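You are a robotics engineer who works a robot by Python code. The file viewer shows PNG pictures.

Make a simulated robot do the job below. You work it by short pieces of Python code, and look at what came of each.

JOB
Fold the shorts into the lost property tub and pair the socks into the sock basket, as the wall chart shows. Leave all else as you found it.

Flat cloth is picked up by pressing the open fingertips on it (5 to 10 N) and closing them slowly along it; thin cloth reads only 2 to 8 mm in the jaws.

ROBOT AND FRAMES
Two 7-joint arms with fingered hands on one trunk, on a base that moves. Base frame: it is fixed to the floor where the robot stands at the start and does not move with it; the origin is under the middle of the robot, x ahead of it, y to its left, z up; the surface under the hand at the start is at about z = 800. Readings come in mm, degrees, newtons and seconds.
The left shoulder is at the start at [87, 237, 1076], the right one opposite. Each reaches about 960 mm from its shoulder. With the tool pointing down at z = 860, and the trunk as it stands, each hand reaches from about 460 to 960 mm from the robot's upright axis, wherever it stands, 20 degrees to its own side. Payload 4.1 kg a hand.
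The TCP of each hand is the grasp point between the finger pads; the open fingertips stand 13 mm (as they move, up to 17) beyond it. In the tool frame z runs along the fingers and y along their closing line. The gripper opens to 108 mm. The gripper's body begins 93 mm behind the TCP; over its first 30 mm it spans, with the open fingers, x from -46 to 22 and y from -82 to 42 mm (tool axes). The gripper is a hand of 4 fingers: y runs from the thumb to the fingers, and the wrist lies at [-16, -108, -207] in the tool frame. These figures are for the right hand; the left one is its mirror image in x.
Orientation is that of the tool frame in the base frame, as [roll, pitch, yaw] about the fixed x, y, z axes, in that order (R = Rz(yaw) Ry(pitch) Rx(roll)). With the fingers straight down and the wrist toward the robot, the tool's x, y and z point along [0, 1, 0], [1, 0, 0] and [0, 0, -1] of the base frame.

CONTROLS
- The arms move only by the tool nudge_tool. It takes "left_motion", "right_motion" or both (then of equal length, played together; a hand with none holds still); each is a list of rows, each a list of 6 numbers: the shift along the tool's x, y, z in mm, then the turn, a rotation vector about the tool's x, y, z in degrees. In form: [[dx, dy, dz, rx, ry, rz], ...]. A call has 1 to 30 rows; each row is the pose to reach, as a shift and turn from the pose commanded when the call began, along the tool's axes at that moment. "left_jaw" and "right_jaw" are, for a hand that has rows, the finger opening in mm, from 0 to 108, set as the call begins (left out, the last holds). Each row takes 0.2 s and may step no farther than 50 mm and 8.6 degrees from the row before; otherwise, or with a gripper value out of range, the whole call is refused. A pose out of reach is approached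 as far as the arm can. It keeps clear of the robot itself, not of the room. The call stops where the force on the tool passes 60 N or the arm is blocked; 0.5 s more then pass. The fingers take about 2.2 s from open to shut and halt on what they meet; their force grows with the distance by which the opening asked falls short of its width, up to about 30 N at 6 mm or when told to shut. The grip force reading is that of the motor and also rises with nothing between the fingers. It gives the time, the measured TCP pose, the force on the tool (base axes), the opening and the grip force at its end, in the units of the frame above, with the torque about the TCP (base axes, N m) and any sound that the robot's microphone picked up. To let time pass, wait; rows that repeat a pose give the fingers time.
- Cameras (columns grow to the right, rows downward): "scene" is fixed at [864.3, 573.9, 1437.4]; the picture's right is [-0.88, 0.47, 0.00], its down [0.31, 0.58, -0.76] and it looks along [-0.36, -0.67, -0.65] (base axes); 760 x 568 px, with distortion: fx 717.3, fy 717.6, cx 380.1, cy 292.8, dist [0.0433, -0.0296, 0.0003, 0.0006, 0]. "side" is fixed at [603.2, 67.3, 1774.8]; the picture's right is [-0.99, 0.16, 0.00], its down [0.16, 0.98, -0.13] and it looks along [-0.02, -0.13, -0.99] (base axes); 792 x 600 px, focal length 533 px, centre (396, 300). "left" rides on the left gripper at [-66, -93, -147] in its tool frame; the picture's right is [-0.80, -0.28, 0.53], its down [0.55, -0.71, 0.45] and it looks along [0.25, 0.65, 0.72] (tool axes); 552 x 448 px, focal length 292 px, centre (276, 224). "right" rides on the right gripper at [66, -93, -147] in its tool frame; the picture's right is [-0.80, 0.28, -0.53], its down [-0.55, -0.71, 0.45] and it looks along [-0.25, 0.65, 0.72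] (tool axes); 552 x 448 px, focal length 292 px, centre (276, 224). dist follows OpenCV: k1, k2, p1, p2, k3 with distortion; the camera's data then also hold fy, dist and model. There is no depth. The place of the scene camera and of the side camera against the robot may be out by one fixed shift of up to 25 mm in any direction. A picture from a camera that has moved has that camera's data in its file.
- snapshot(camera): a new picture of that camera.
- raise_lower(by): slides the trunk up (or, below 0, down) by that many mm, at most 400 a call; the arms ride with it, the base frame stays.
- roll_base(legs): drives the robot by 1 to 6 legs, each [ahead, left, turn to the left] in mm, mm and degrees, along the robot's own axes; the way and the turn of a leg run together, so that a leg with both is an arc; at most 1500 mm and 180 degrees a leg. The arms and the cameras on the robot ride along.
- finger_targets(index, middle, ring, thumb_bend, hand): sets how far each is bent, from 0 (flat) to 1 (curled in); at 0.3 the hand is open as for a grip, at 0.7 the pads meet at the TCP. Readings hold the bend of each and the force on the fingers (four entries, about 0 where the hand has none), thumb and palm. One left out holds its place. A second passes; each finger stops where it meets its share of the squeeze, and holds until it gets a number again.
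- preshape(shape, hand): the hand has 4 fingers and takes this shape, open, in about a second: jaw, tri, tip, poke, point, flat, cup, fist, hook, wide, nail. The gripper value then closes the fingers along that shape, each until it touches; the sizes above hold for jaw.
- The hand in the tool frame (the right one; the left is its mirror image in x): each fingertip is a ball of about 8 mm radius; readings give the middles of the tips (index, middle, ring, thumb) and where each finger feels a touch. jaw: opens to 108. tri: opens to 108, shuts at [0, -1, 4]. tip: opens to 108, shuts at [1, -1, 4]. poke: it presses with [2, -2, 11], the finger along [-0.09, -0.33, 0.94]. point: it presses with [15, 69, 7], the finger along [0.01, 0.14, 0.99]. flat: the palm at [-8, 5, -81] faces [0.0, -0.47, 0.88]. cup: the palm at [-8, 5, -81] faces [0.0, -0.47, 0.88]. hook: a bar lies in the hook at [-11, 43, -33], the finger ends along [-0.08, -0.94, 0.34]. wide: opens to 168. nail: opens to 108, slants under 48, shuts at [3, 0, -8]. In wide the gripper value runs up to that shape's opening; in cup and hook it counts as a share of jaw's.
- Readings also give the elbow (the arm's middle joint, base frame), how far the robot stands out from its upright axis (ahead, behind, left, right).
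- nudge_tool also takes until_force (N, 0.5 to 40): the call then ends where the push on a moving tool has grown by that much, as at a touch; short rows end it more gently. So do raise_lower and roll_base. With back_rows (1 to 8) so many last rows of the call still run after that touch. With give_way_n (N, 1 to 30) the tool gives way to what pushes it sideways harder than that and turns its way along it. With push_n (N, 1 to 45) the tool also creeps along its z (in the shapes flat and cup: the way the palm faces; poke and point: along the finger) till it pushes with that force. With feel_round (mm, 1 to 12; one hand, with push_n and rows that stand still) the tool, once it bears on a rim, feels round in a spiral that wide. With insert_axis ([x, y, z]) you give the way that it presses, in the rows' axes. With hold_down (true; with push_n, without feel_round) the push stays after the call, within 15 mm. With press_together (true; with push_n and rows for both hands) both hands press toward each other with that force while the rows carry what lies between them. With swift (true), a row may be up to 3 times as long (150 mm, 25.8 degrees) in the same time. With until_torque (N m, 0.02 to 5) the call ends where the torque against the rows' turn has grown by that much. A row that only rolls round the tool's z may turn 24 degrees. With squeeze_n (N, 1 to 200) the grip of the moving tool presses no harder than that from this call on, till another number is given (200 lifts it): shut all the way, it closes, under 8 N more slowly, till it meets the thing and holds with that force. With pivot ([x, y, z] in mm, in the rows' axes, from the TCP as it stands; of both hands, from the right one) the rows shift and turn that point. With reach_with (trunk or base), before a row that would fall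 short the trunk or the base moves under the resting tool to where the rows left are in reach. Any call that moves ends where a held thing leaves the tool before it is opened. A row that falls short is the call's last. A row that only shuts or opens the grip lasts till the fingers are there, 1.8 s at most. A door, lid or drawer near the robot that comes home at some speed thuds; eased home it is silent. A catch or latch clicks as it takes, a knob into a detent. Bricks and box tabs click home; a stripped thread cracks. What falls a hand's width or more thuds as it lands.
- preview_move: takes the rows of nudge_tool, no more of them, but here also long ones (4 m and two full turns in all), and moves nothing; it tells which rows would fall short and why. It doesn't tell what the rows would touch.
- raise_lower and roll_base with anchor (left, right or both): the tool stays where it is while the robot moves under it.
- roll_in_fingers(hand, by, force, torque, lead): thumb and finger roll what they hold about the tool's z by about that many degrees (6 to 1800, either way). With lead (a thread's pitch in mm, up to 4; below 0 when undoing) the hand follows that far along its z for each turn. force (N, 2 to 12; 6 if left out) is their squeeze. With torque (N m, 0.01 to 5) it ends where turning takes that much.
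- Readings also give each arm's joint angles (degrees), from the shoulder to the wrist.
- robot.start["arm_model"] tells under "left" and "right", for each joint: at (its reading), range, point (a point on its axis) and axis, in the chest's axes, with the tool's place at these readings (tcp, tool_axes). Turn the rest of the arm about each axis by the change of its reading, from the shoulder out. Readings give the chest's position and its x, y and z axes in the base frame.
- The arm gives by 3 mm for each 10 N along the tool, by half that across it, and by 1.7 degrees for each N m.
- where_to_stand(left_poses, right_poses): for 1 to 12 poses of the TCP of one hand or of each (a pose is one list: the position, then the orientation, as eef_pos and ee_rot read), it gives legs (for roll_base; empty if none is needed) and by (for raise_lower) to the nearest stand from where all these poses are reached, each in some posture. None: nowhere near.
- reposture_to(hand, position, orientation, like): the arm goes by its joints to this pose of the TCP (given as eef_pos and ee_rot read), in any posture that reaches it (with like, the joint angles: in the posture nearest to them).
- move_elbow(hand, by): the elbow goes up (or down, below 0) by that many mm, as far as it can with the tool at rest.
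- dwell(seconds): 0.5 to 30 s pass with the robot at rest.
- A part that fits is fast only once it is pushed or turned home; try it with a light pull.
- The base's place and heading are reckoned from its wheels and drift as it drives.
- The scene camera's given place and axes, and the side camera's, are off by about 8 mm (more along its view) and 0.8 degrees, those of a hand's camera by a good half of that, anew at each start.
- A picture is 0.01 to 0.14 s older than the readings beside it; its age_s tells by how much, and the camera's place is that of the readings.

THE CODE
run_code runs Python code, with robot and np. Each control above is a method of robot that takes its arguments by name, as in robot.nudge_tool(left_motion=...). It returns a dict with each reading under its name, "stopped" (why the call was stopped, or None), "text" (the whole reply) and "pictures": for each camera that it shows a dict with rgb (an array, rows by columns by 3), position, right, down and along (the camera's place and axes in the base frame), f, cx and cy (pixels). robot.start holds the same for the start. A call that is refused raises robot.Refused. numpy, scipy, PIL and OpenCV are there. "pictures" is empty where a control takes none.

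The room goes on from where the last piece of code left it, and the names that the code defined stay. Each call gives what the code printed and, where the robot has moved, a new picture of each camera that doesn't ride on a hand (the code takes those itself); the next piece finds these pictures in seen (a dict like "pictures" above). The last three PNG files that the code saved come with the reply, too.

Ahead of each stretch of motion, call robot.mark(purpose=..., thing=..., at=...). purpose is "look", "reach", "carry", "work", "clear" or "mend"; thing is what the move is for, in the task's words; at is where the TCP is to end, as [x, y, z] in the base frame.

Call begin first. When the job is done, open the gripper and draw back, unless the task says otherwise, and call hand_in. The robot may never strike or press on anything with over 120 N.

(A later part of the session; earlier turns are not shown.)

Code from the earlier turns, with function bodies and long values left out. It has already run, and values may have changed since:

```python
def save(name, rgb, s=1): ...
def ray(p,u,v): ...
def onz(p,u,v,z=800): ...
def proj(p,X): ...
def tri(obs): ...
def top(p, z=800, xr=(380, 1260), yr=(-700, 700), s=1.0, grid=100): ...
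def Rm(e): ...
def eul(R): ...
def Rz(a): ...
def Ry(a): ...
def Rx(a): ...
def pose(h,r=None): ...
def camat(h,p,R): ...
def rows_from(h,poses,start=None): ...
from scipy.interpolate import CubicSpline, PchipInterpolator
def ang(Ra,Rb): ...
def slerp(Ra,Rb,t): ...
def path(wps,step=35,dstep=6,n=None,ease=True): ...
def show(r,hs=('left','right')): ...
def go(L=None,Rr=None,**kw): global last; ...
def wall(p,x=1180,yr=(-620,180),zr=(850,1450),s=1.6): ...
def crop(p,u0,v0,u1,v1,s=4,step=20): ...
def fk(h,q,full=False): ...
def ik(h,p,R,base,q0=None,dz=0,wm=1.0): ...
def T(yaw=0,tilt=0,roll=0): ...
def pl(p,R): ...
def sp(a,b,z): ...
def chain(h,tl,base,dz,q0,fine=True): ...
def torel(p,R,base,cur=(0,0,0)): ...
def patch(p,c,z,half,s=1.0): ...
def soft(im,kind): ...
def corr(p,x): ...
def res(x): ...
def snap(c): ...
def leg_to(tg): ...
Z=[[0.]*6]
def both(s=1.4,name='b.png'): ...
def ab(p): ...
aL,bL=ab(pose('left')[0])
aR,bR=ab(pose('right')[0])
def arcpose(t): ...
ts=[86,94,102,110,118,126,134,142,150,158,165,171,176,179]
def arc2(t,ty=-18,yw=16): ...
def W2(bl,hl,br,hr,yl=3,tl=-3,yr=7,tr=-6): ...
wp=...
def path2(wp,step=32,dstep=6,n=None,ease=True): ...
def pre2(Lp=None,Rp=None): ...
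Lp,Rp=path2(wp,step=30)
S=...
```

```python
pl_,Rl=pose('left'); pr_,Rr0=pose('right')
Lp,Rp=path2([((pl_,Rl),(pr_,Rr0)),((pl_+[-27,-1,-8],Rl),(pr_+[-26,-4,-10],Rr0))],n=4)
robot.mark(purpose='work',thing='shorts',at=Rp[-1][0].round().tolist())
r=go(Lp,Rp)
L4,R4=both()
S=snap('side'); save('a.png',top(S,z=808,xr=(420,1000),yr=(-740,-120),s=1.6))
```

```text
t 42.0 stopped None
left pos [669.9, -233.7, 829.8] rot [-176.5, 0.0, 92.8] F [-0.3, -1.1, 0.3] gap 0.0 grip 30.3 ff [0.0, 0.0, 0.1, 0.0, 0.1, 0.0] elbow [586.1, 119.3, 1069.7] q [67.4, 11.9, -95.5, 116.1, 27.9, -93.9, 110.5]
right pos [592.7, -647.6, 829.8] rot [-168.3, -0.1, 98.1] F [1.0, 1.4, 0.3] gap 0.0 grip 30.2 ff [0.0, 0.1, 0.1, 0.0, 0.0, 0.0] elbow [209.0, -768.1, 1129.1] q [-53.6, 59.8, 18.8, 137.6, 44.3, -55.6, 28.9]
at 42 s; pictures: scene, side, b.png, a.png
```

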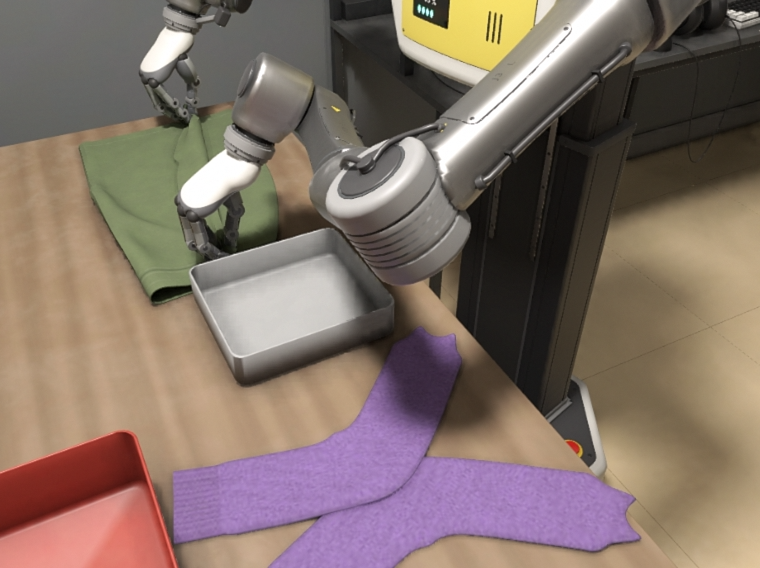

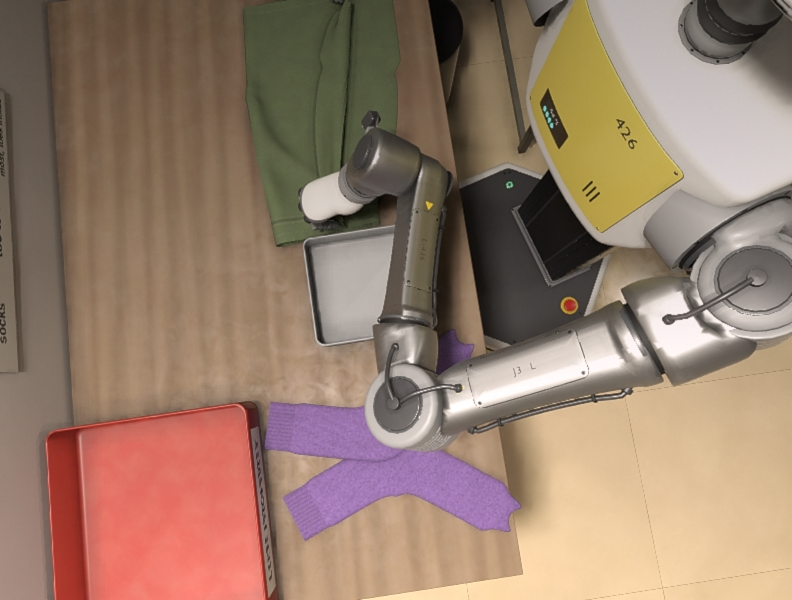

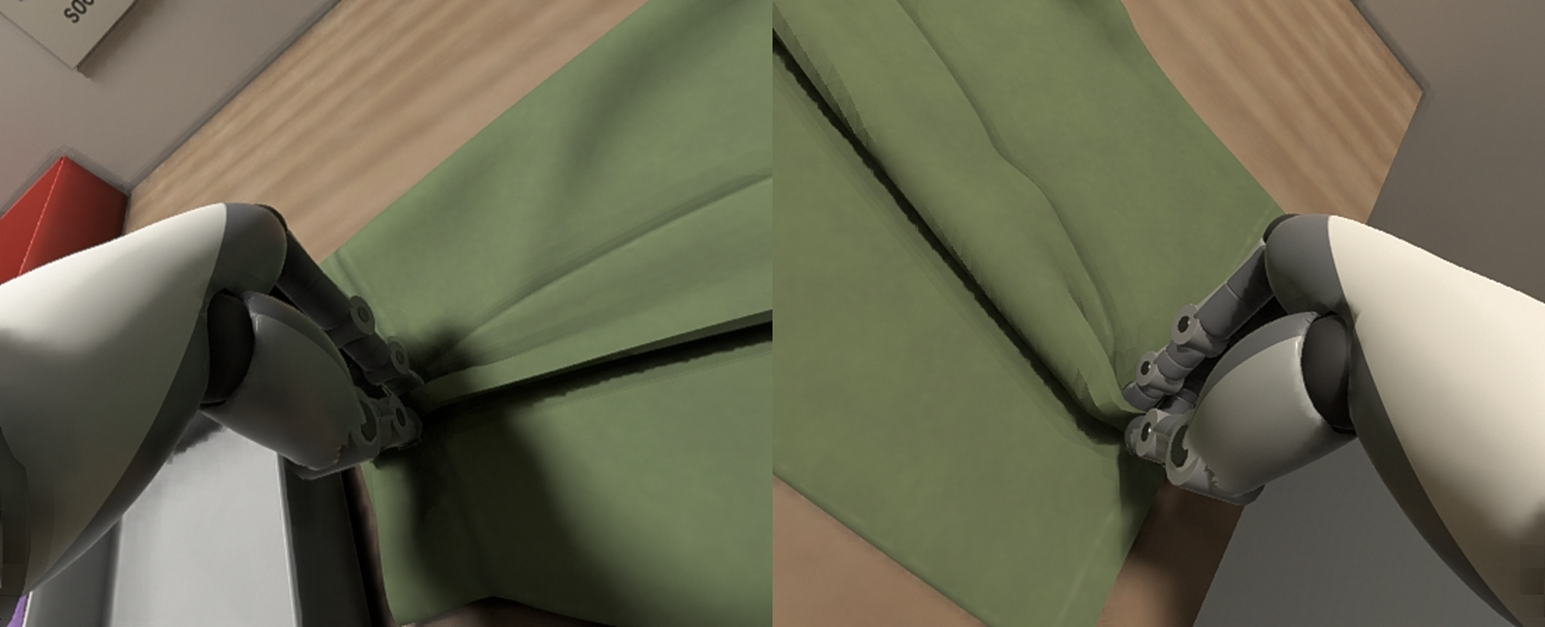

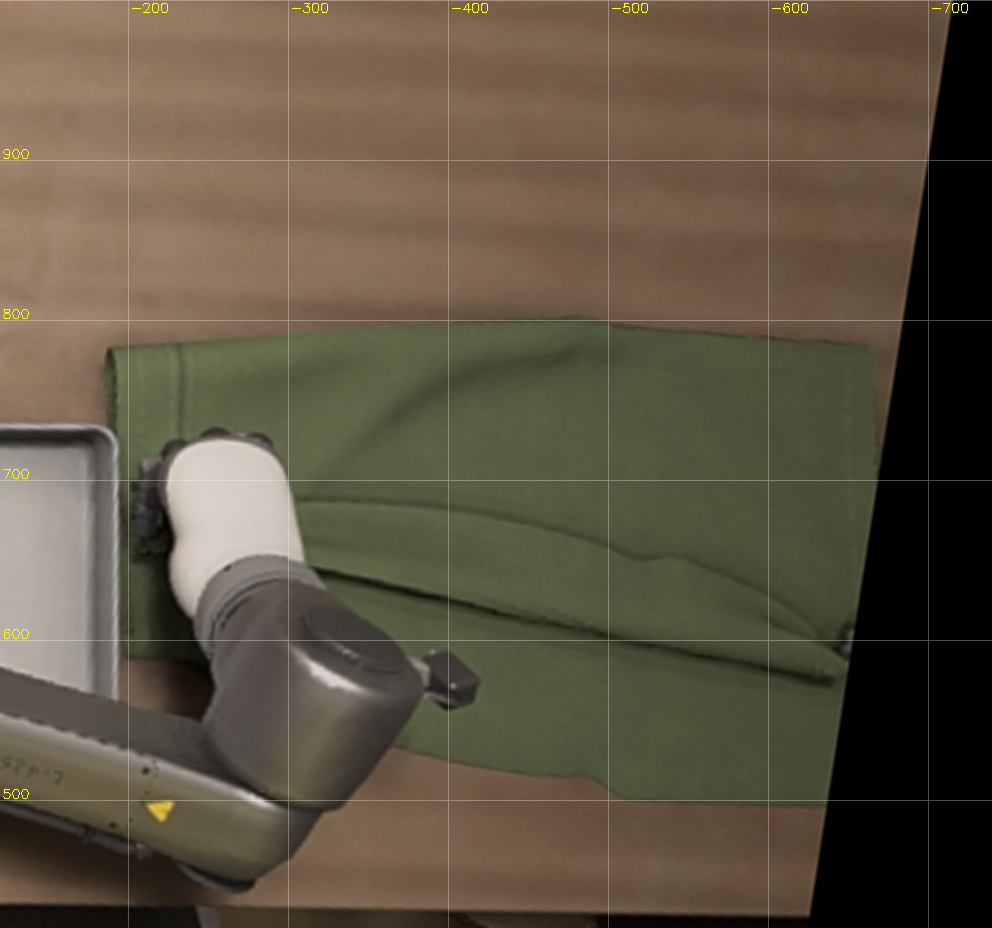

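```python
pl_,Rl=pose('left'); pr_,Rr0=pose('right')
Lp,Rp=path2([((pl_,Rl),(pr_,Rr0)),((pl_+[0,0,-6],T(3,-11)),(pr_+[0,0,-6],Rr0))],n=2)
r=go(Lp+Lp[-1:]*2,Rp+Rp[-1:]*2,push_n=2)
last=robot.finger_targets(thumb_bend=0.42,hand='left')
last=robot.finger_targets(thumb_bend=0.42,hand='right'); show(last); print(last['left_fingertips'],last['right_fingertips'])
L4,R4=both()
S=snap('side'); save('a.png',top(S,z=808,xr=(420,1000),yr=(-740,-120),s=1.6))
```

```text
t 43.5 stopped None
left pos [671.0, -234.1, 825.1] rot [-168.6, -0.1, 93.0] F [0.4, -1.2, 2.3] gap 0.0 grip 29.4 ff [0.1, 0.0, 0.1, 0.0, 0.0, 0.0] elbow [585.8, 119.8, 1071.0] q [67.1, 12.1, -91.3, 113.5, 36.7, -91.2, 106.2]
right pos [593.4, -648.4, 826.5] rot [-168.2, -0.1, 98.0] F [1.7, 0.6, 1.6] gap 0.0 grip 29.8 ff [0.0, 0.0, 0.0, 0.1, 0.0, 0.1] elbow [207.9, -766.9, 1124.6] q [-53.1, 59.5, 18.0, 137.1, 43.7, -55.4, 28.8]
t 46.6 stopped None
left pos [670.9, -234.0, 824.7] rot [-168.5, -0.1, 93.0] F [0.8, 0.7, -0.2] gap 13.1 grip 0.0 ff [0.1, 0.0, 0.0, 0.0, 0.1, 0.0] elbow [585.8, 119.8, 1071.0] q [67.1, 12.1, -91.3, 113.5, 36.7, -91.2, 106.2]
right pos [593.7, -648.1, 826.0] rot [-168.2, -0.1, 98.1] F [-0.3, -0.8, 0.2] gap 12.3 grip 0.0 ff [0.1, 0.1, 0.0, 0.0, 0.0, 0.0] elbow [207.9, -766.9, 1124.6] q [-53.1, 59.5, 17.9, 137.1, 43.7, -55.4, 28.7]
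[[-3.1, -19.3, -8.1], [10.8, -12.3, -3.4], [26.7, 0.1, 1.4], [5.3, -44.6, 2.7]] [[1.4, -20.7, -8.8], [-11.4, -13.0, -3.2], [-27.1, 0.2, 1.2], [-5.1, -44.4, 3.4]]
at 47 s; pictures: scene, side, b.png, a.png
```

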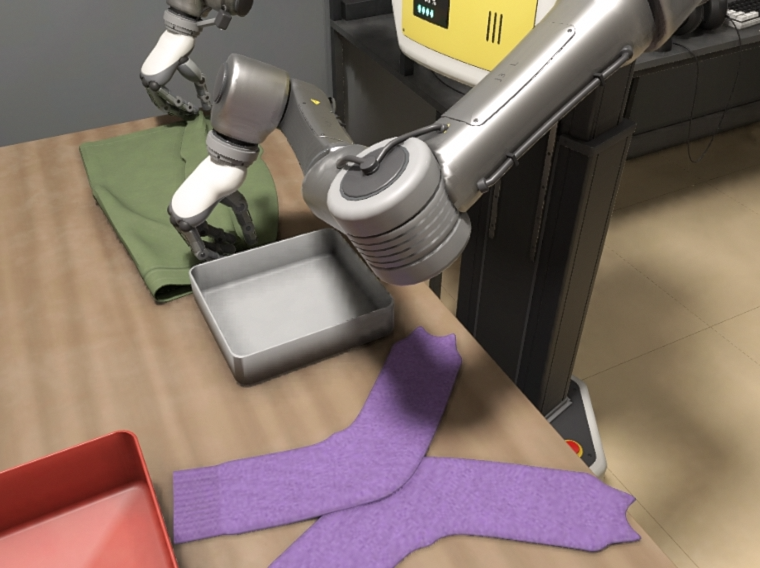

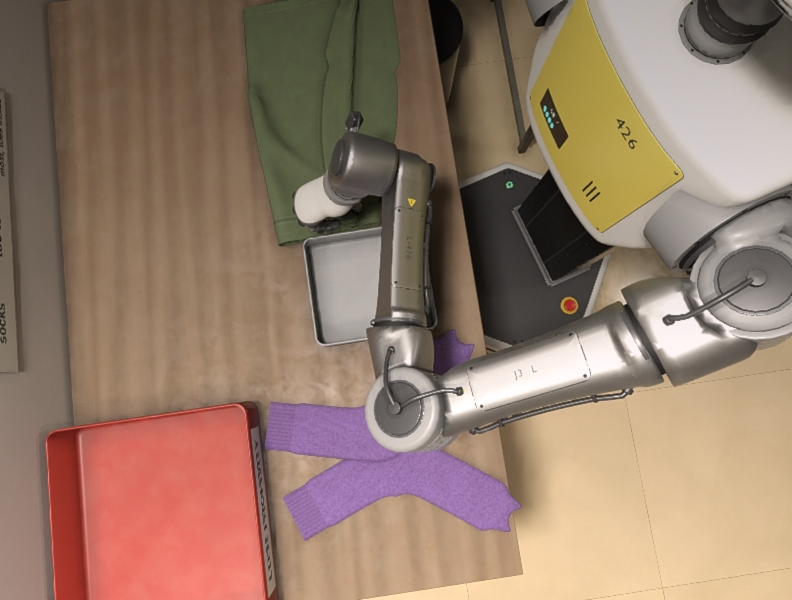

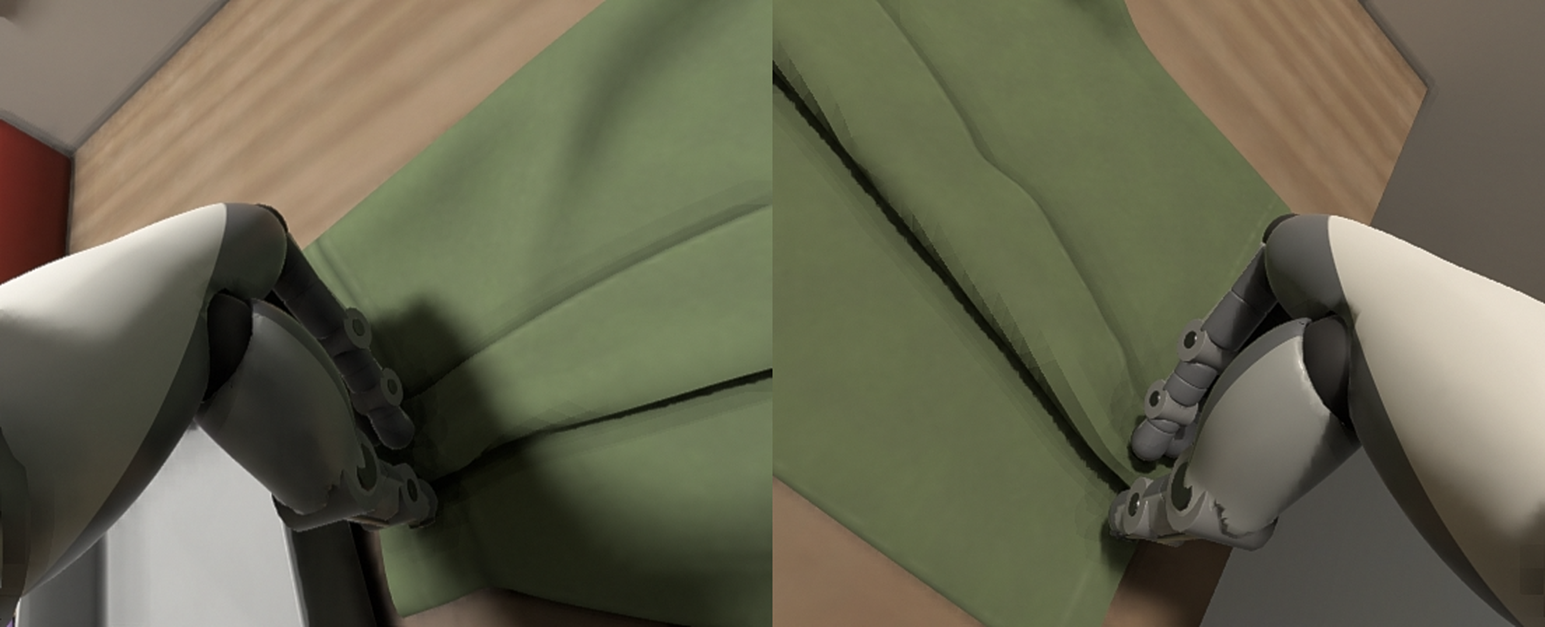

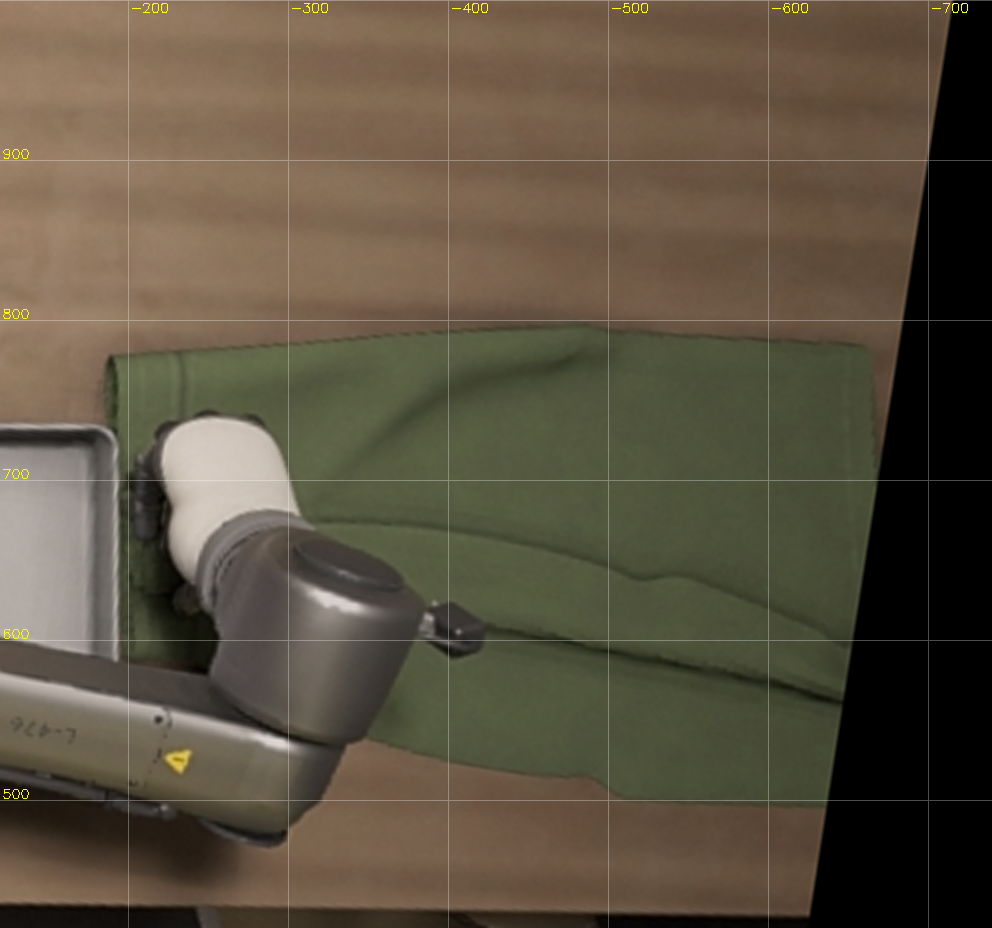

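```python
qL=last['left_joint angles']; qR=last['right_joint angles']
qLn=[60,40,-45,110,45,-90,70]; qRn=[40,60,-25,110,60,-85,45]
for base,dz in [((170,-90,-45),150),((190,-110,-40),150),((150,-120,-35),150),((200,-60,-55),150)]:
    print(base,dz)
    TLs=[(np.array([640,-320,825.]),T(-9,-12)),(np.array([520,-305,825.]),T(-9,-12)),(np.array([750,-434,900.]),T(-88)),(np.array([750,-434,818.]),T(-88)),(np.array([750,-434,1100.]),T(-88))]
    TRs=[(np.array([605,-540,825.]),T(-9,-12)),(np.array([485,-522,825.]),T(-9,-12)),(np.array([560,-440,900.]),T(-88)),(np.array([560,-440,818.]),T(-88)),(np.array([560,-440,1100.]),T(-88))]
    for h,tl,q0 in (('left',TLs,qLn),('right',TRs,qRn)):
        for s in chain(h,tl,base,dz,q0,fine=False): print('  ',h,s['q'],s['err'],s['mg'],s['elbow'])
```

```text
(170, -90, -45) 150
   left [  44.   48.  -72.  131.   35. -104.  121.] 0.0 11.0 [ 740.    8. 1043.]
   left [  60.   40.  -95.  141.   40. -108.  150.] 0.0 3.0 [ 742.  -88. 1081.]
   left [ 78.  62. -99. 111.  56. -30.  43.] 0.0 33.0 [ 784.  -10. 1241.]
   left [ 68.  57. -97. 104.  46. -27.  45.] 0.0 40.0 [ 780.  -19. 1176.]
   left [ 91.  70. -83. 115.  87. -48.  26.] 0.0 29.0 [ 772.   18. 1328.]
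   right [ 48.  25. -56.  98.  41. -78.  34.] 0.0 37.0 [ 206. -600.  999.]
   right [ 37.  37. -55. 121.  37. -84.  38.] 0.0 23.0 [  98. -615.  976.]
   right [  22.  -23.  -35.   96.  -47. -115.   65.] 3.9 0.0 [ 275. -284.  899.]
   right [  18.  -19.  -39.   90.  -42. -109.   74.] 0.0 4.0 [ 243. -292.  879.]
   right [  36.  -23.  -31.  108.  -53. -115.   50.] 54.8 0.0 [ 326. -320.  938.]
(190, -110, -40) 150
   left [  47.   44.  -76.  131.   34. -105.  122.] 0.0 10.0 [ 748.    3. 1039.]
   left [  62.   34.  -98.  142.   40. -109.  152.] 0.0 2.0 [ 748.  -97. 1078.]
   left [  92.   55. -119.  110.   41.  -18.   64.] 0.1 28.0 [ 786.  -41. 1296.]
   left [  79.   51. -113.  103.   32.  -19.   65.] 0.0 34.0 [ 791.  -44. 1216.]
   left [103.  65. -96. 116.  88. -39.  29.] 0.0 28.0 [ 768.   12. 1374.]
   right [ 43.  32. -54. 108.  39. -81.  39.] 0.0 34.0 [ 216. -633.  988.]
   right [ 30.  42. -52. 129.  34. -86.  42.] 0.0 15.0 [ 108. -639.  968.]
   right [  16.  -23.  -34.  103.  -54. -115.   61.] 5.5 0.0 [ 284. -277.  885.]
   right [  11.  -19.  -37.   97.  -49. -109.   71.] 0.0 4.0 [ 251. -281.  868.]
   right [  30.  -23.  -32.  115.  -62. -115.   46.] 57.3 0.0 [ 343. -314.  920.]
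(150, -120, -35) 150
   left [  48.   42.  -72.  125.   34. -102.  112.] 0.0 13.0 [ 693.   28. 1033.]
   left [  62.   36.  -96.  138.   38. -104.  142.] 0.0 6.0 [ 710.  -48. 1085.]
   left [ 75.  52. -89. 104.  67. -35.  25.] 0.0 40.0 [ 743.    3. 1206.]
   left [ 68.  47. -90.  97.  60. -31.  26.] 0.0 47.0 [ 735.   -7. 1150.]
   left [ 89.  58. -76. 107.  90. -52.  18.] 0.0 37.0 [ 737.   18. 1305.]
   right [ 43.  33. -53. 106.  38. -81.  41.] 0.0 34.0 [ 218. -643.  991.]
   right [ 30.  42. -51. 127.  34. -86.  45.] 0.0 17.0 [ 114. -656.  970.]
   right [  20.  -23.  -29.  100.  -53. -115.   64.] 6.1 0.0 [ 275. -290.  892.]
   right [  15.  -20.  -32.   93.  -48. -110.   74.] 0.0 3.0 [ 245. -296.  874.]
   right [  35.  -23.  -26.  110.  -62. -115.   47.] 55.6 0.0 [ 338. -320.  933.]
(200, -60, -55) 150
   left [  42.   54.  -72.  136.   36. -106.  131.] 0.0 8.0 [ 790.  -24. 1054.]
   left [  54.   42.  -91.  144.   41. -113.  158.] 0.0 0.0 [ 767. -128. 1059.]
   left [ 72.  72. -96. 118.  45. -33.  54.] 0.0 26.0 [ 828.  -17. 1239.]
   left [ 61.  66. -94. 110.  35. -30.  57.] 0.0 34.0 [ 825.  -25. 1176.]
   left [ 87.  80. -80. 123.  81. -50.  35.] 0.0 21.0 [ 817.   14. 1324.]
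   right [ 55.  20. -62.  91.  47. -73.  29.] 0.0 42.0 [ 199. -565. 1024.]
   right [ 45.  34. -61. 115.  43. -78.  34.] 0.0 29.0 [  86. -582. 1002.]
   right [  25.  -23.  -40.   94.  -41. -115.   64.] 1.1 0.0 [ 278. -275.  905.]
   right [  21.  -18.  -46.   89.  -36. -108.   74.] 0.0 5.0 [ 242. -283.  882.]
   right [  38.  -23.  -36.  106.  -45. -115.   51.] 53.2 0.0 [ 319. -316.  944.]
at 47 s; pictures: none, as the robot has not moved
```

```python
for up in [0,60,100]:
    dzv=np.array([0,0,-up])
    wp=[(pose('left'),pose('right')),
        ((pose('left')[0]+[5,-10,35]+dzv*0.3,T(0,-12)),(pose('right')[0]+[5,10,35]+dzv*0.3,T(4,-12))),
        ((np.array([640,-320,845.])+dzv,T(-6,-14)),(np.array([607,-545,845.])+dzv,T(-6,-14))),
        ((np.array([640,-320,828.])+dzv,T(-6,-14)),(np.array([607,-545,828.])+dzv,T(-6,-14))),
        ((np.array([520,-305,828.])+dzv,T(-6,-14)),(np.array([487,-527,828.])+dzv,T(-6,-14)))]
    Lp,Rp=path2(wp); print(up,len(Lp)); pre2(Lp,Rp)
for base,dz in [((225,100,-50),150),((225,100,-50),250),((225,150,-45),200),((225,60,-40),250)]:
    print(base,dz)
    TLs=[(np.array([750,-434,818.]),T(-88)),(np.array([750,-434,1060.]),T(-80))]
    TRs=[(np.array([560,-440,818.]),T(-85)),(np.array([560,-440,1060.]),T(-65))]
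    for h,tl,q0 in (('left',TLs,qLn),('right',TRs,qRn)):
        for s in chain(h,tl,base,dz,q0,fine=False): print('  ',h,s['q'],s['err'],s['mg'],s['elbow'])
```

```text
0 10
right hand would fall short: row 7, 8, 9, 10 (row 7: joint 4 at its end (1 is at the shoulder); short by 12.0 mm and 0.0 degrees; the last pose is in reach with the trunk moved by 50.0 mm; with reach_with the robot looks for a place from which the rows are in reach)
60 10
every row is in reach
100 10
every row is in reach
(225, 100, -50) 150
   left [ 54.  30. -60.  80.  49. -52.  21.] 0.0 53.0 [ 758.   17. 1041.]
   left [ 71.  38. -52.  93.  59. -75.  35.] 0.0 40.0 [ 795.   -2. 1161.]
   right [  45.   25.  -62.  101.   15. -106.  102.] 0.0 9.0 [ 204. -397.  976.]
   right [  74.   44.  -63.  121.   50. -104.   98.] 0.0 11.0 [ 197. -492. 1192.]
(225, 100, -50) 250
   left [ 51.  24. -65.  67.  48. -40.  18.] 0.0 47.0 [ 727.    5. 1107.]
   left [ 64.  36. -57.  92.  52. -66.  36.] 0.0 49.0 [ 788.   11. 1211.]
   right [ 36.  19. -62.  87.   4. -94. 100.] 0.0 21.0 [ 196. -348. 1026.]
   right [  47.   25.  -45.  114.   18. -112.   75.] 0.0 3.0 [ 213. -409. 1095.]
(225, 150, -45) 200
   left [ 61.  11. -62.  50.  57. -43.   6.] 0.0 34.0 [6.820e+02 1.000e+00 1.093e+03]
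   left [ 74.  22. -55.  74.  56. -68.  27.] 0.0 45.0 [ 744.   11. 1195.]
   right [ 36.  27. -54.  94.   8. -97.  96.] 0.0 18.0 [ 197. -338.  996.]
   right [  55.   44.  -49.  117.   37. -106.   84.] 0.0 9.0 [ 193. -435. 1143.]
(225, 60, -40) 250
   left [ 54.  16. -68.  64.  50. -41.  12.] 0.0 39.0 [ 706.    3. 1106.]
   left [ 67.  27. -59.  90.  52. -66.  32.] 0.0 49.0 [ 769.   12. 1207.]
   right [  26.   24.  -55.   98.   -1. -101.  102.] 0.0 14.0 [ 201. -386. 1001.]
   right [  30.   -9.  -11.  116.  -30. -115.   27.] 0.0 0.0 [ 338. -237.  996.]
at 47 s; pictures: scene, side
```

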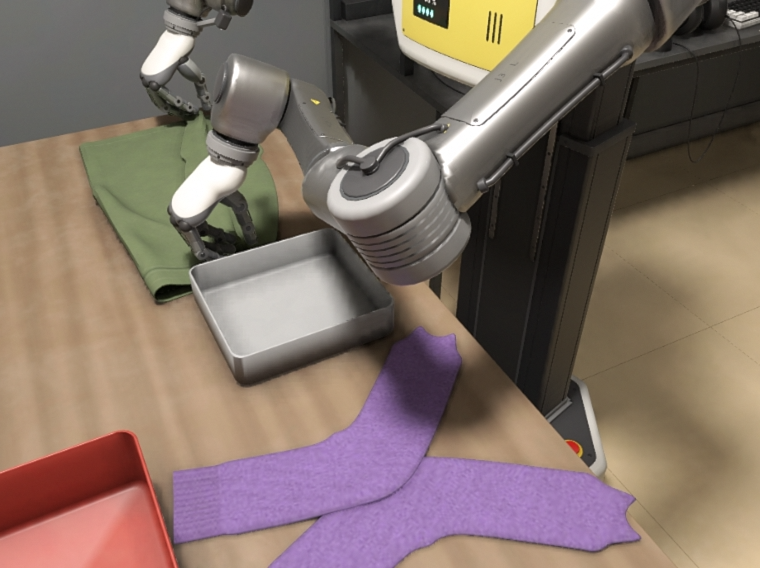

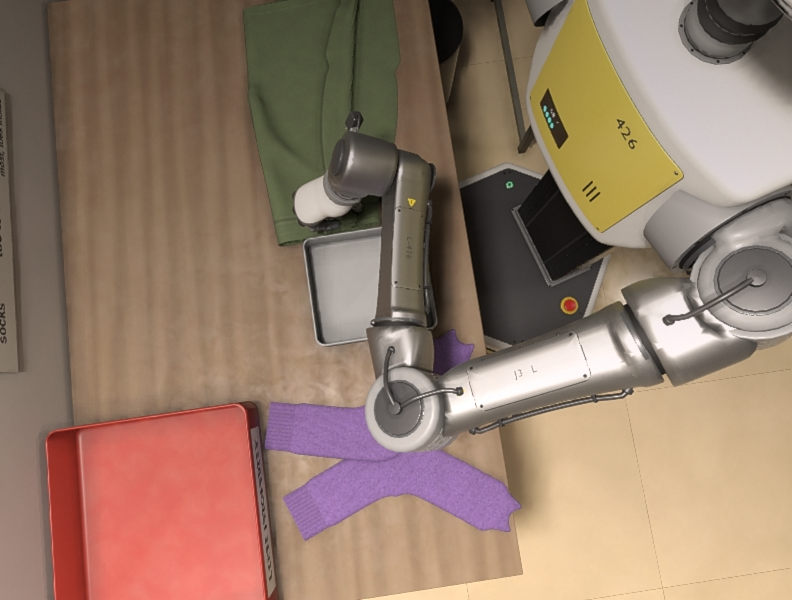

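```python
robot.mark(purpose='work',thing='shorts',at=[585,-540,832])
last=robot.raise_lower(by=70)
Rs=T(-6,-14)
wp=[(pose('left'),pose('right')),((np.array([628,-308,868.]),Rs),(np.array([588,-556,868.]),Rs)),((np.array([621,-322,842.]),Rs),(np.array([585,-540,842.]),Rs))]
Lp,Rp=path2(wp,step=22)
if pre2(Lp,Rp):
    go(Lp,Rp,left_jaw=70,right_jaw=70)
    last=robot.nudge_tool(left_motion=Z*5,right_motion=Z*5,push_n=1.5); show(last); print(last['left_fingertips'],last['right_fingertips'])
    L4,R4=both()
    S=snap('side'); save('a.png',top(S,z=808,xr=(420,1000),yr=(-740,-120),s=1.6))
```

```text
every row is in reach
t 49.8 stopped None
left pos [619.9, -322.2, 843.9] rot [-166.0, -0.2, 84.2] F [0.4, 0.1, 0.1] gap 69.1 grip 0.0 ff [0.1, 0.0, 0.0, 0.0, 0.0, 0.0] elbow [576.9, 37.0, 1109.2] q [65.3, -0.6, -97.1, 103.6, 35.5, -86.8, 103.7]
right pos [584.5, -541.6, 843.1] rot [-165.8, 0.2, 83.8] F [-0.1, 0.3, 0.8] gap 68.4 grip 0.1 ff [0.0, 0.0, 0.1, 0.0, 0.0, 0.0] elbow [232.5, -719.0, 1076.6] q [-36.7, 47.4, -6.6, 141.7, 16.7, -75.8, 51.6]
t 51.2 stopped None
left pos [621.1, -322.7, 840.9] rot [-166.0, -0.1, 84.3] F [0.0, -0.7, -0.8] gap 69.1 grip 0.0 ff [0.0, 0.1, 0.0, 0.0, 0.1, 0.1] elbow [574.5, 40.8, 1107.8] q [65.0, -0.7, -97.4, 103.3, 35.2, -86.5, 103.7]
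right pos [583.4, -540.8, 840.4] rot [-165.9, 0.2, 83.8] F [0.4, -0.6, -0.6] gap 68.4 grip 0.1 ff [0.0, 0.0, 0.0, 0.0, 0.1, 0.0] elbow [228.2, -716.2, 1074.9] q [-36.9, 47.1, -6.9, 141.3, 16.3, -75.4, 51.4]
[[-8.6, 42.2, 5.2], [8.9, 42.6, 3.8], [27.0, 43.5, 0.4], [5.2, -43.1, 3.5]] [[9.4, 42.2, 4.3], [-9.7, 41.6, 4.0], [-27.3, 43.1, -0.3], [-4.0, -41.8, 2.7]]
at 51 s; pictures: scene, side, b.png, a.png
```

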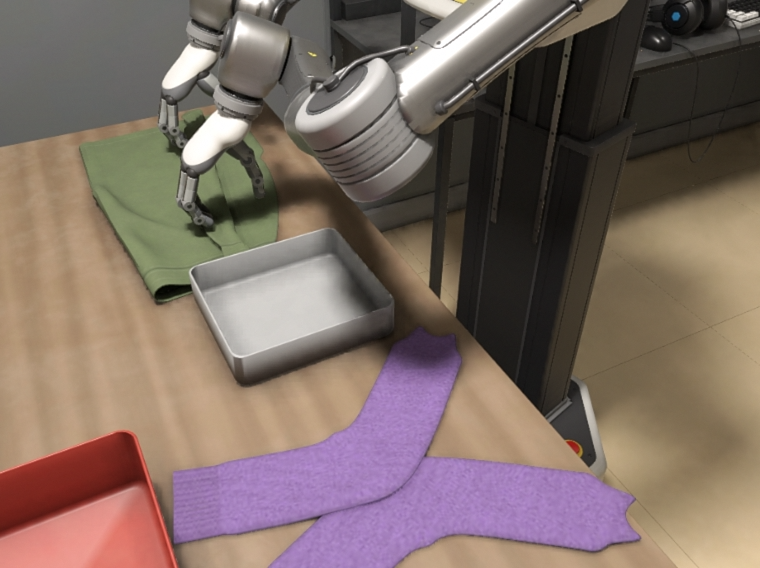

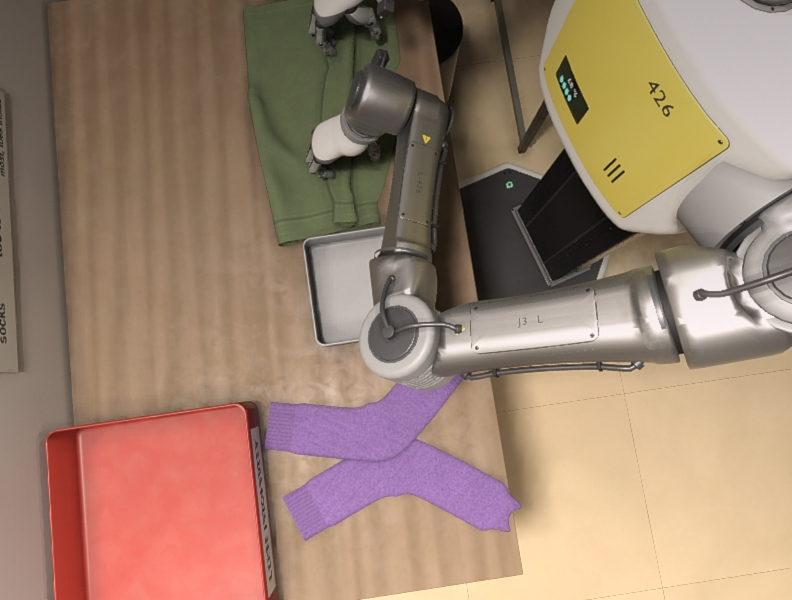

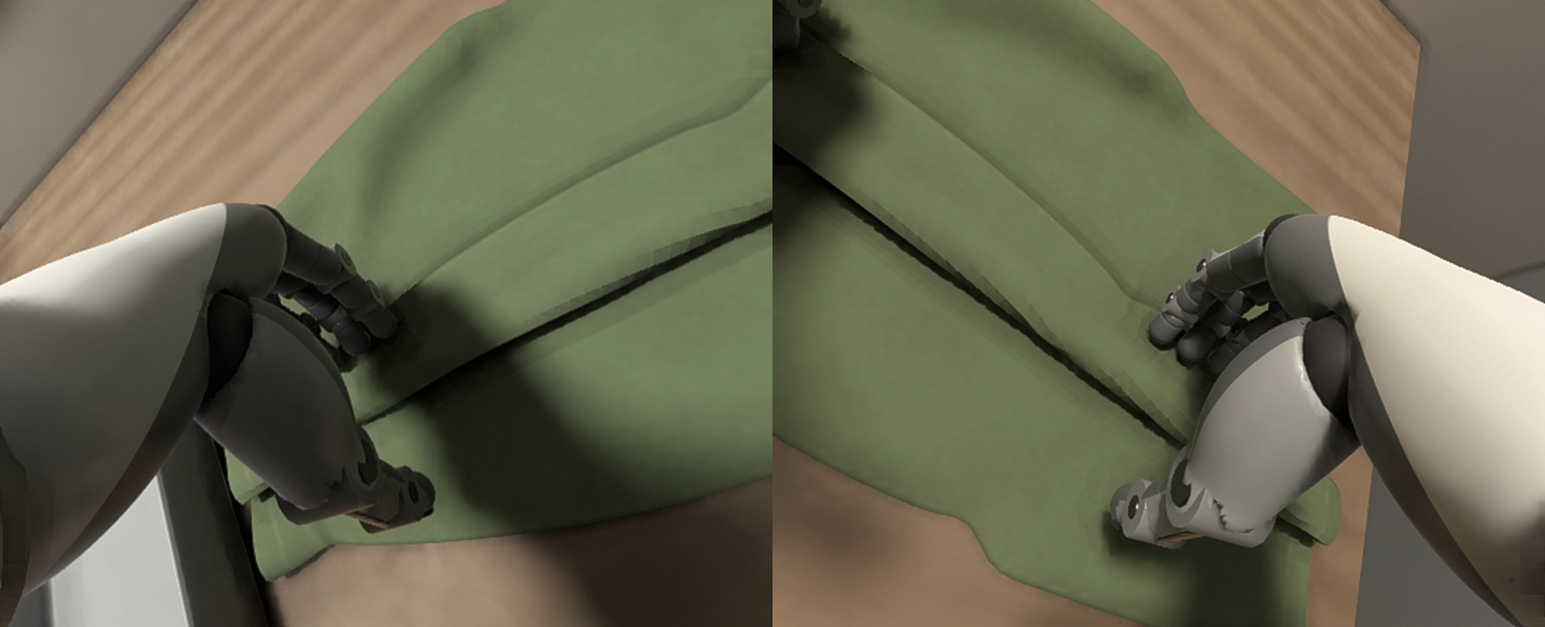

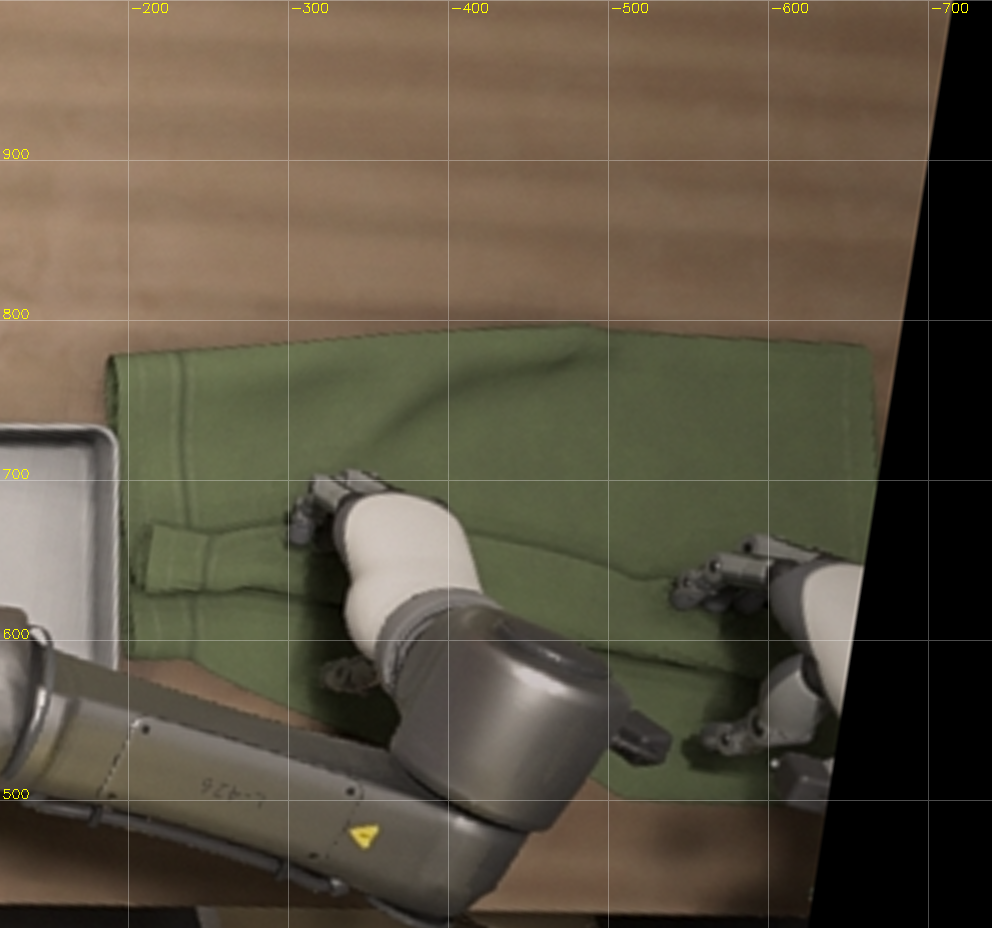

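```python
def shift(h,dv,n=1,R=None):
    p,R_=pose(h); return [(p+np.array(dv,float)*(k+1)/n, R_ if R is None else slerp(R_,R,(k+1)/n)) for k in range(n)]
Lp=shift('left',[0,0,-5.5],1); Rp=shift('right',[0,0,-5.5],1)
r=go(Lp*3,Rp*3); print(r['left_mean force'],r['right_mean force'])
```

```text
t 51.9 stopped None
left pos [621.3, -322.7, 835.4] rot [-166.0, -0.1, 84.3] F [0.3, -0.3, 0.1] gap 69.1 grip 0.2 ff [0.0, 0.0, 0.1, 0.0, 0.0, 0.1] elbow [578.3, 38.6, 1108.6] q [64.6, -0.8, -97.8, 102.7, 34.8, -86.0, 103.6]
right pos [583.6, -542.1, 834.0] rot [-165.8, 0.2, 83.8] F [-0.3, 0.9, 0.8] gap 68.4 grip 0.0 ff [0.0, 0.1, 0.1, 0.1, 0.1, 0.1] elbow [226.7, -714.7, 1075.3] q [-36.9, 46.8, -7.1, 140.5, 16.0, -74.6, 51.1]
[-0.52, -0.24, -0.22] [0.02, -0.07, -0.26]
at 52 s; pictures: scene, side
```

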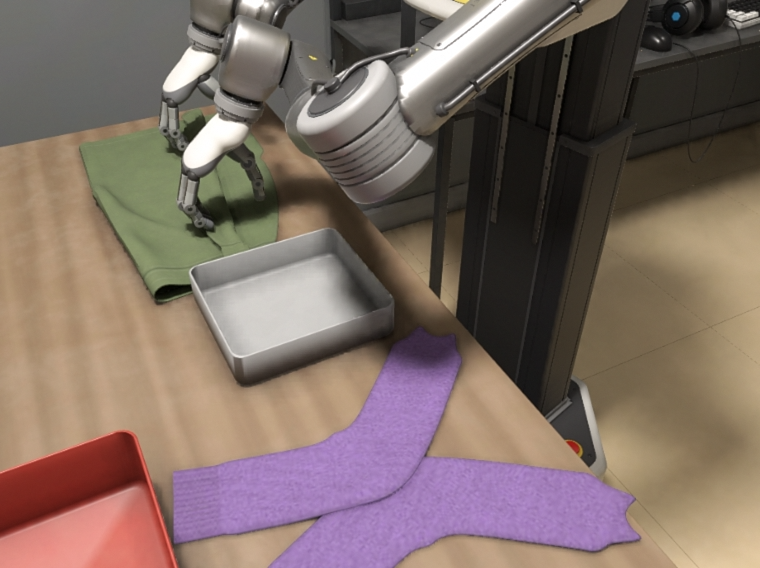

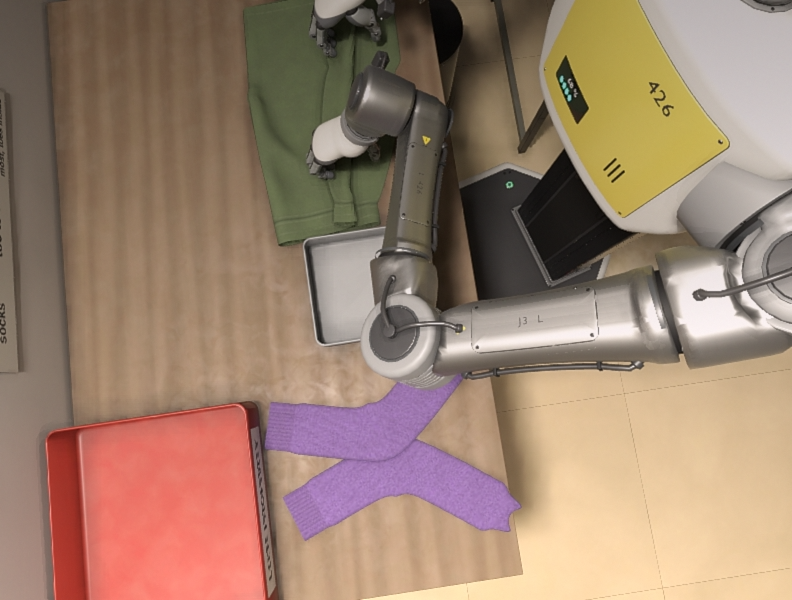

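```python
Lp=shift('left',[0,0,-3.5],1); Rp=shift('right',[0,0,-2.5],1)
r=go(Lp*4,Rp*4,push_n=1.5); print(r['left_mean force'],r['right_mean force'])
if min(r['left_mean force'][2],r['right_mean force'][2])>0.4:
    r=go(shift('left',[-36,3,0],4),shift('right',[-36,4,0],4),push_n=1.2)
L4,R4=both()
S=snap('side'); save('a.png',top(S,z=808,xr=(420,1000),yr=(-740,-120),s=1.6))
```

```text
t 53.2 stopped None
left pos [620.3, -321.4, 830.2] rot [-166.1, -0.1, 84.3] F [-0.8, 0.7, 1.0] gap 69.0 grip 0.0 ff [0.1, 0.0, 0.0, 0.0, 0.0, 0.0] elbow [573.6, 39.9, 1105.1] q [64.1, -1.0, -98.3, 102.1, 34.2, -85.5, 103.7]
right pos [582.1, -541.7, 831.6] rot [-165.9, 0.2, 83.8] F [-0.3, -0.3, 1.3] gap 68.9 grip 0.2 ff [0.1, 0.0, 0.1, 0.0, 0.0, 0.1] elbow [227.4, -715.1, 1072.8] q [-37.0, 46.3, -7.5, 140.0, 15.4, -74.1, 50.9]
[0.5, 0.05, 1.06] [0.17, 0.0, 0.62]
t 54.5 stopped None
left pos [584.0, -319.5, 830.7] rot [-166.1, -0.1, 84.3] F [1.0, 0.2, 0.3] gap 70.7 grip 0.0 ff [0.0, 0.0, 0.0, 0.0, 0.0, 0.0] elbow [564.7, 43.6, 1093.2] q [62.2, -0.9, -100.0, 107.0, 32.1, -89.6, 107.0]
right pos [545.4, -537.4, 832.7] rot [-165.9, 0.2, 83.8] F [0.9, 0.4, 0.6] gap 70.3 grip 0.0 ff [0.0, 0.0, 0.0, 0.0, 0.1, 0.0] elbow [188.1, -704.9, 1079.8] q [-42.4, 44.3, -8.2, 142.9, 11.3, -72.6, 50.5]
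at 55 s; pictures: scene, side, b.png, a.png
```

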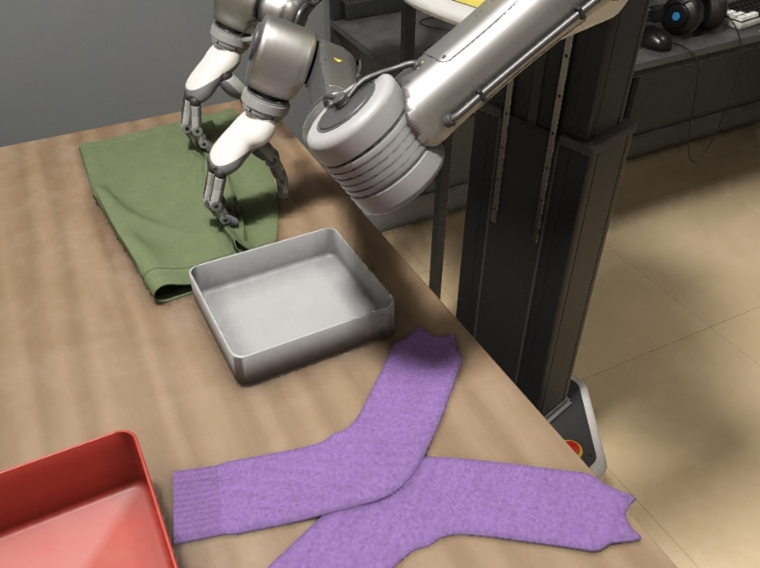

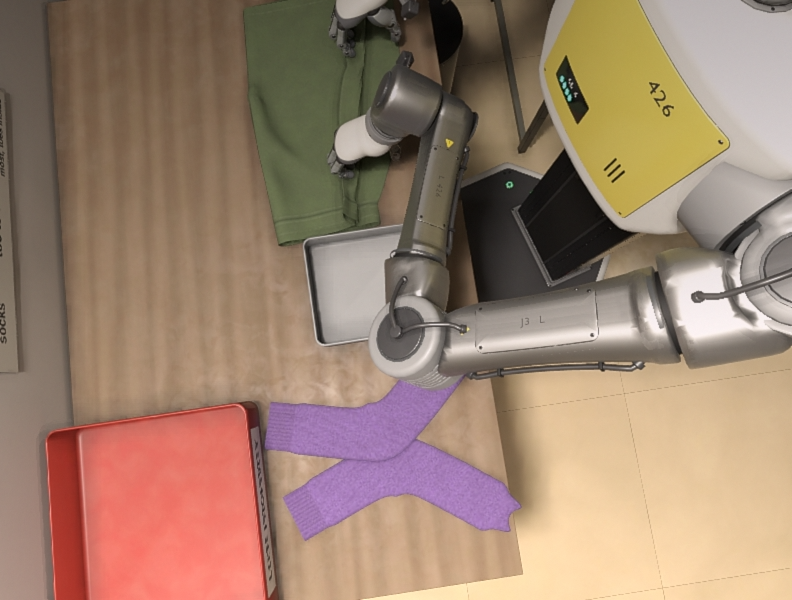

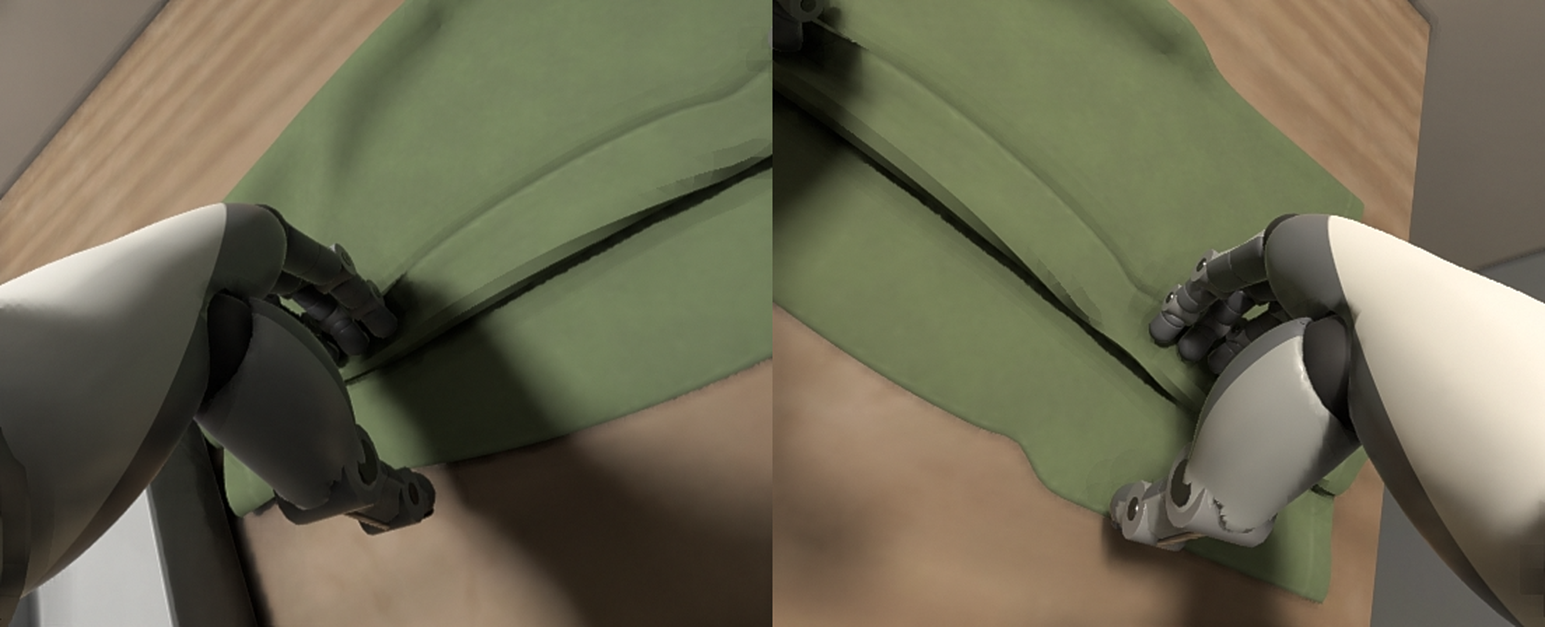

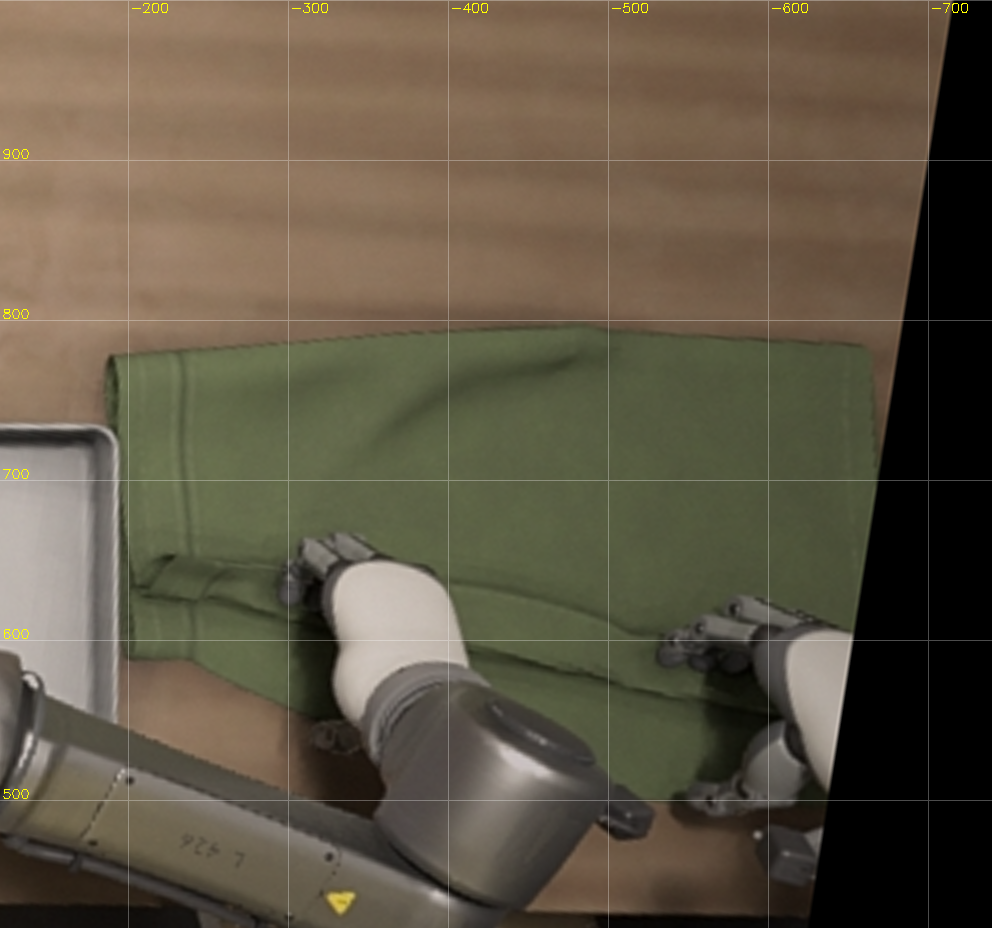

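```python
Lp=shift('left',[-42,3,0],5); Rp=shift('right',[-45,3,0],5)
if pre2(Lp,Rp):
    r=go(Lp,Rp,push_n=1.2)
    L4,R4=both()
    S=snap('side'); save('a.png',top(S,z=808,xr=(420,1000),yr=(-740,-120),s=1.6))
```

```text
every row is in reach
t 56.2 stopped None
left pos [540.3, -316.1, 830.3] rot [-166.1, -0.1, 84.3] F [-0.1, -0.1, -0.9] gap 70.6 grip 0.0 ff [0.0, 0.0, 0.0, 0.0, 0.0, 0.1] elbow [559.2, 41.4, 1075.5] q [59.6, -1.5, -102.6, 111.9, 29.4, -94.1, 110.8]
right pos [501.4, -535.9, 831.0] rot [-165.9, 0.2, 83.8] F [-0.6, 0.2, 1.4] gap 70.3 grip 0.1 ff [0.0, 0.0, 0.0, 0.0, 0.0, 0.0] elbow [148.9, -692.6, 1106.3] q [-50.0, 42.7, -10.2, 145.1, 5.3, -68.3, 50.8]
at 57 s; pictures: scene, side, b.png, a.png
```

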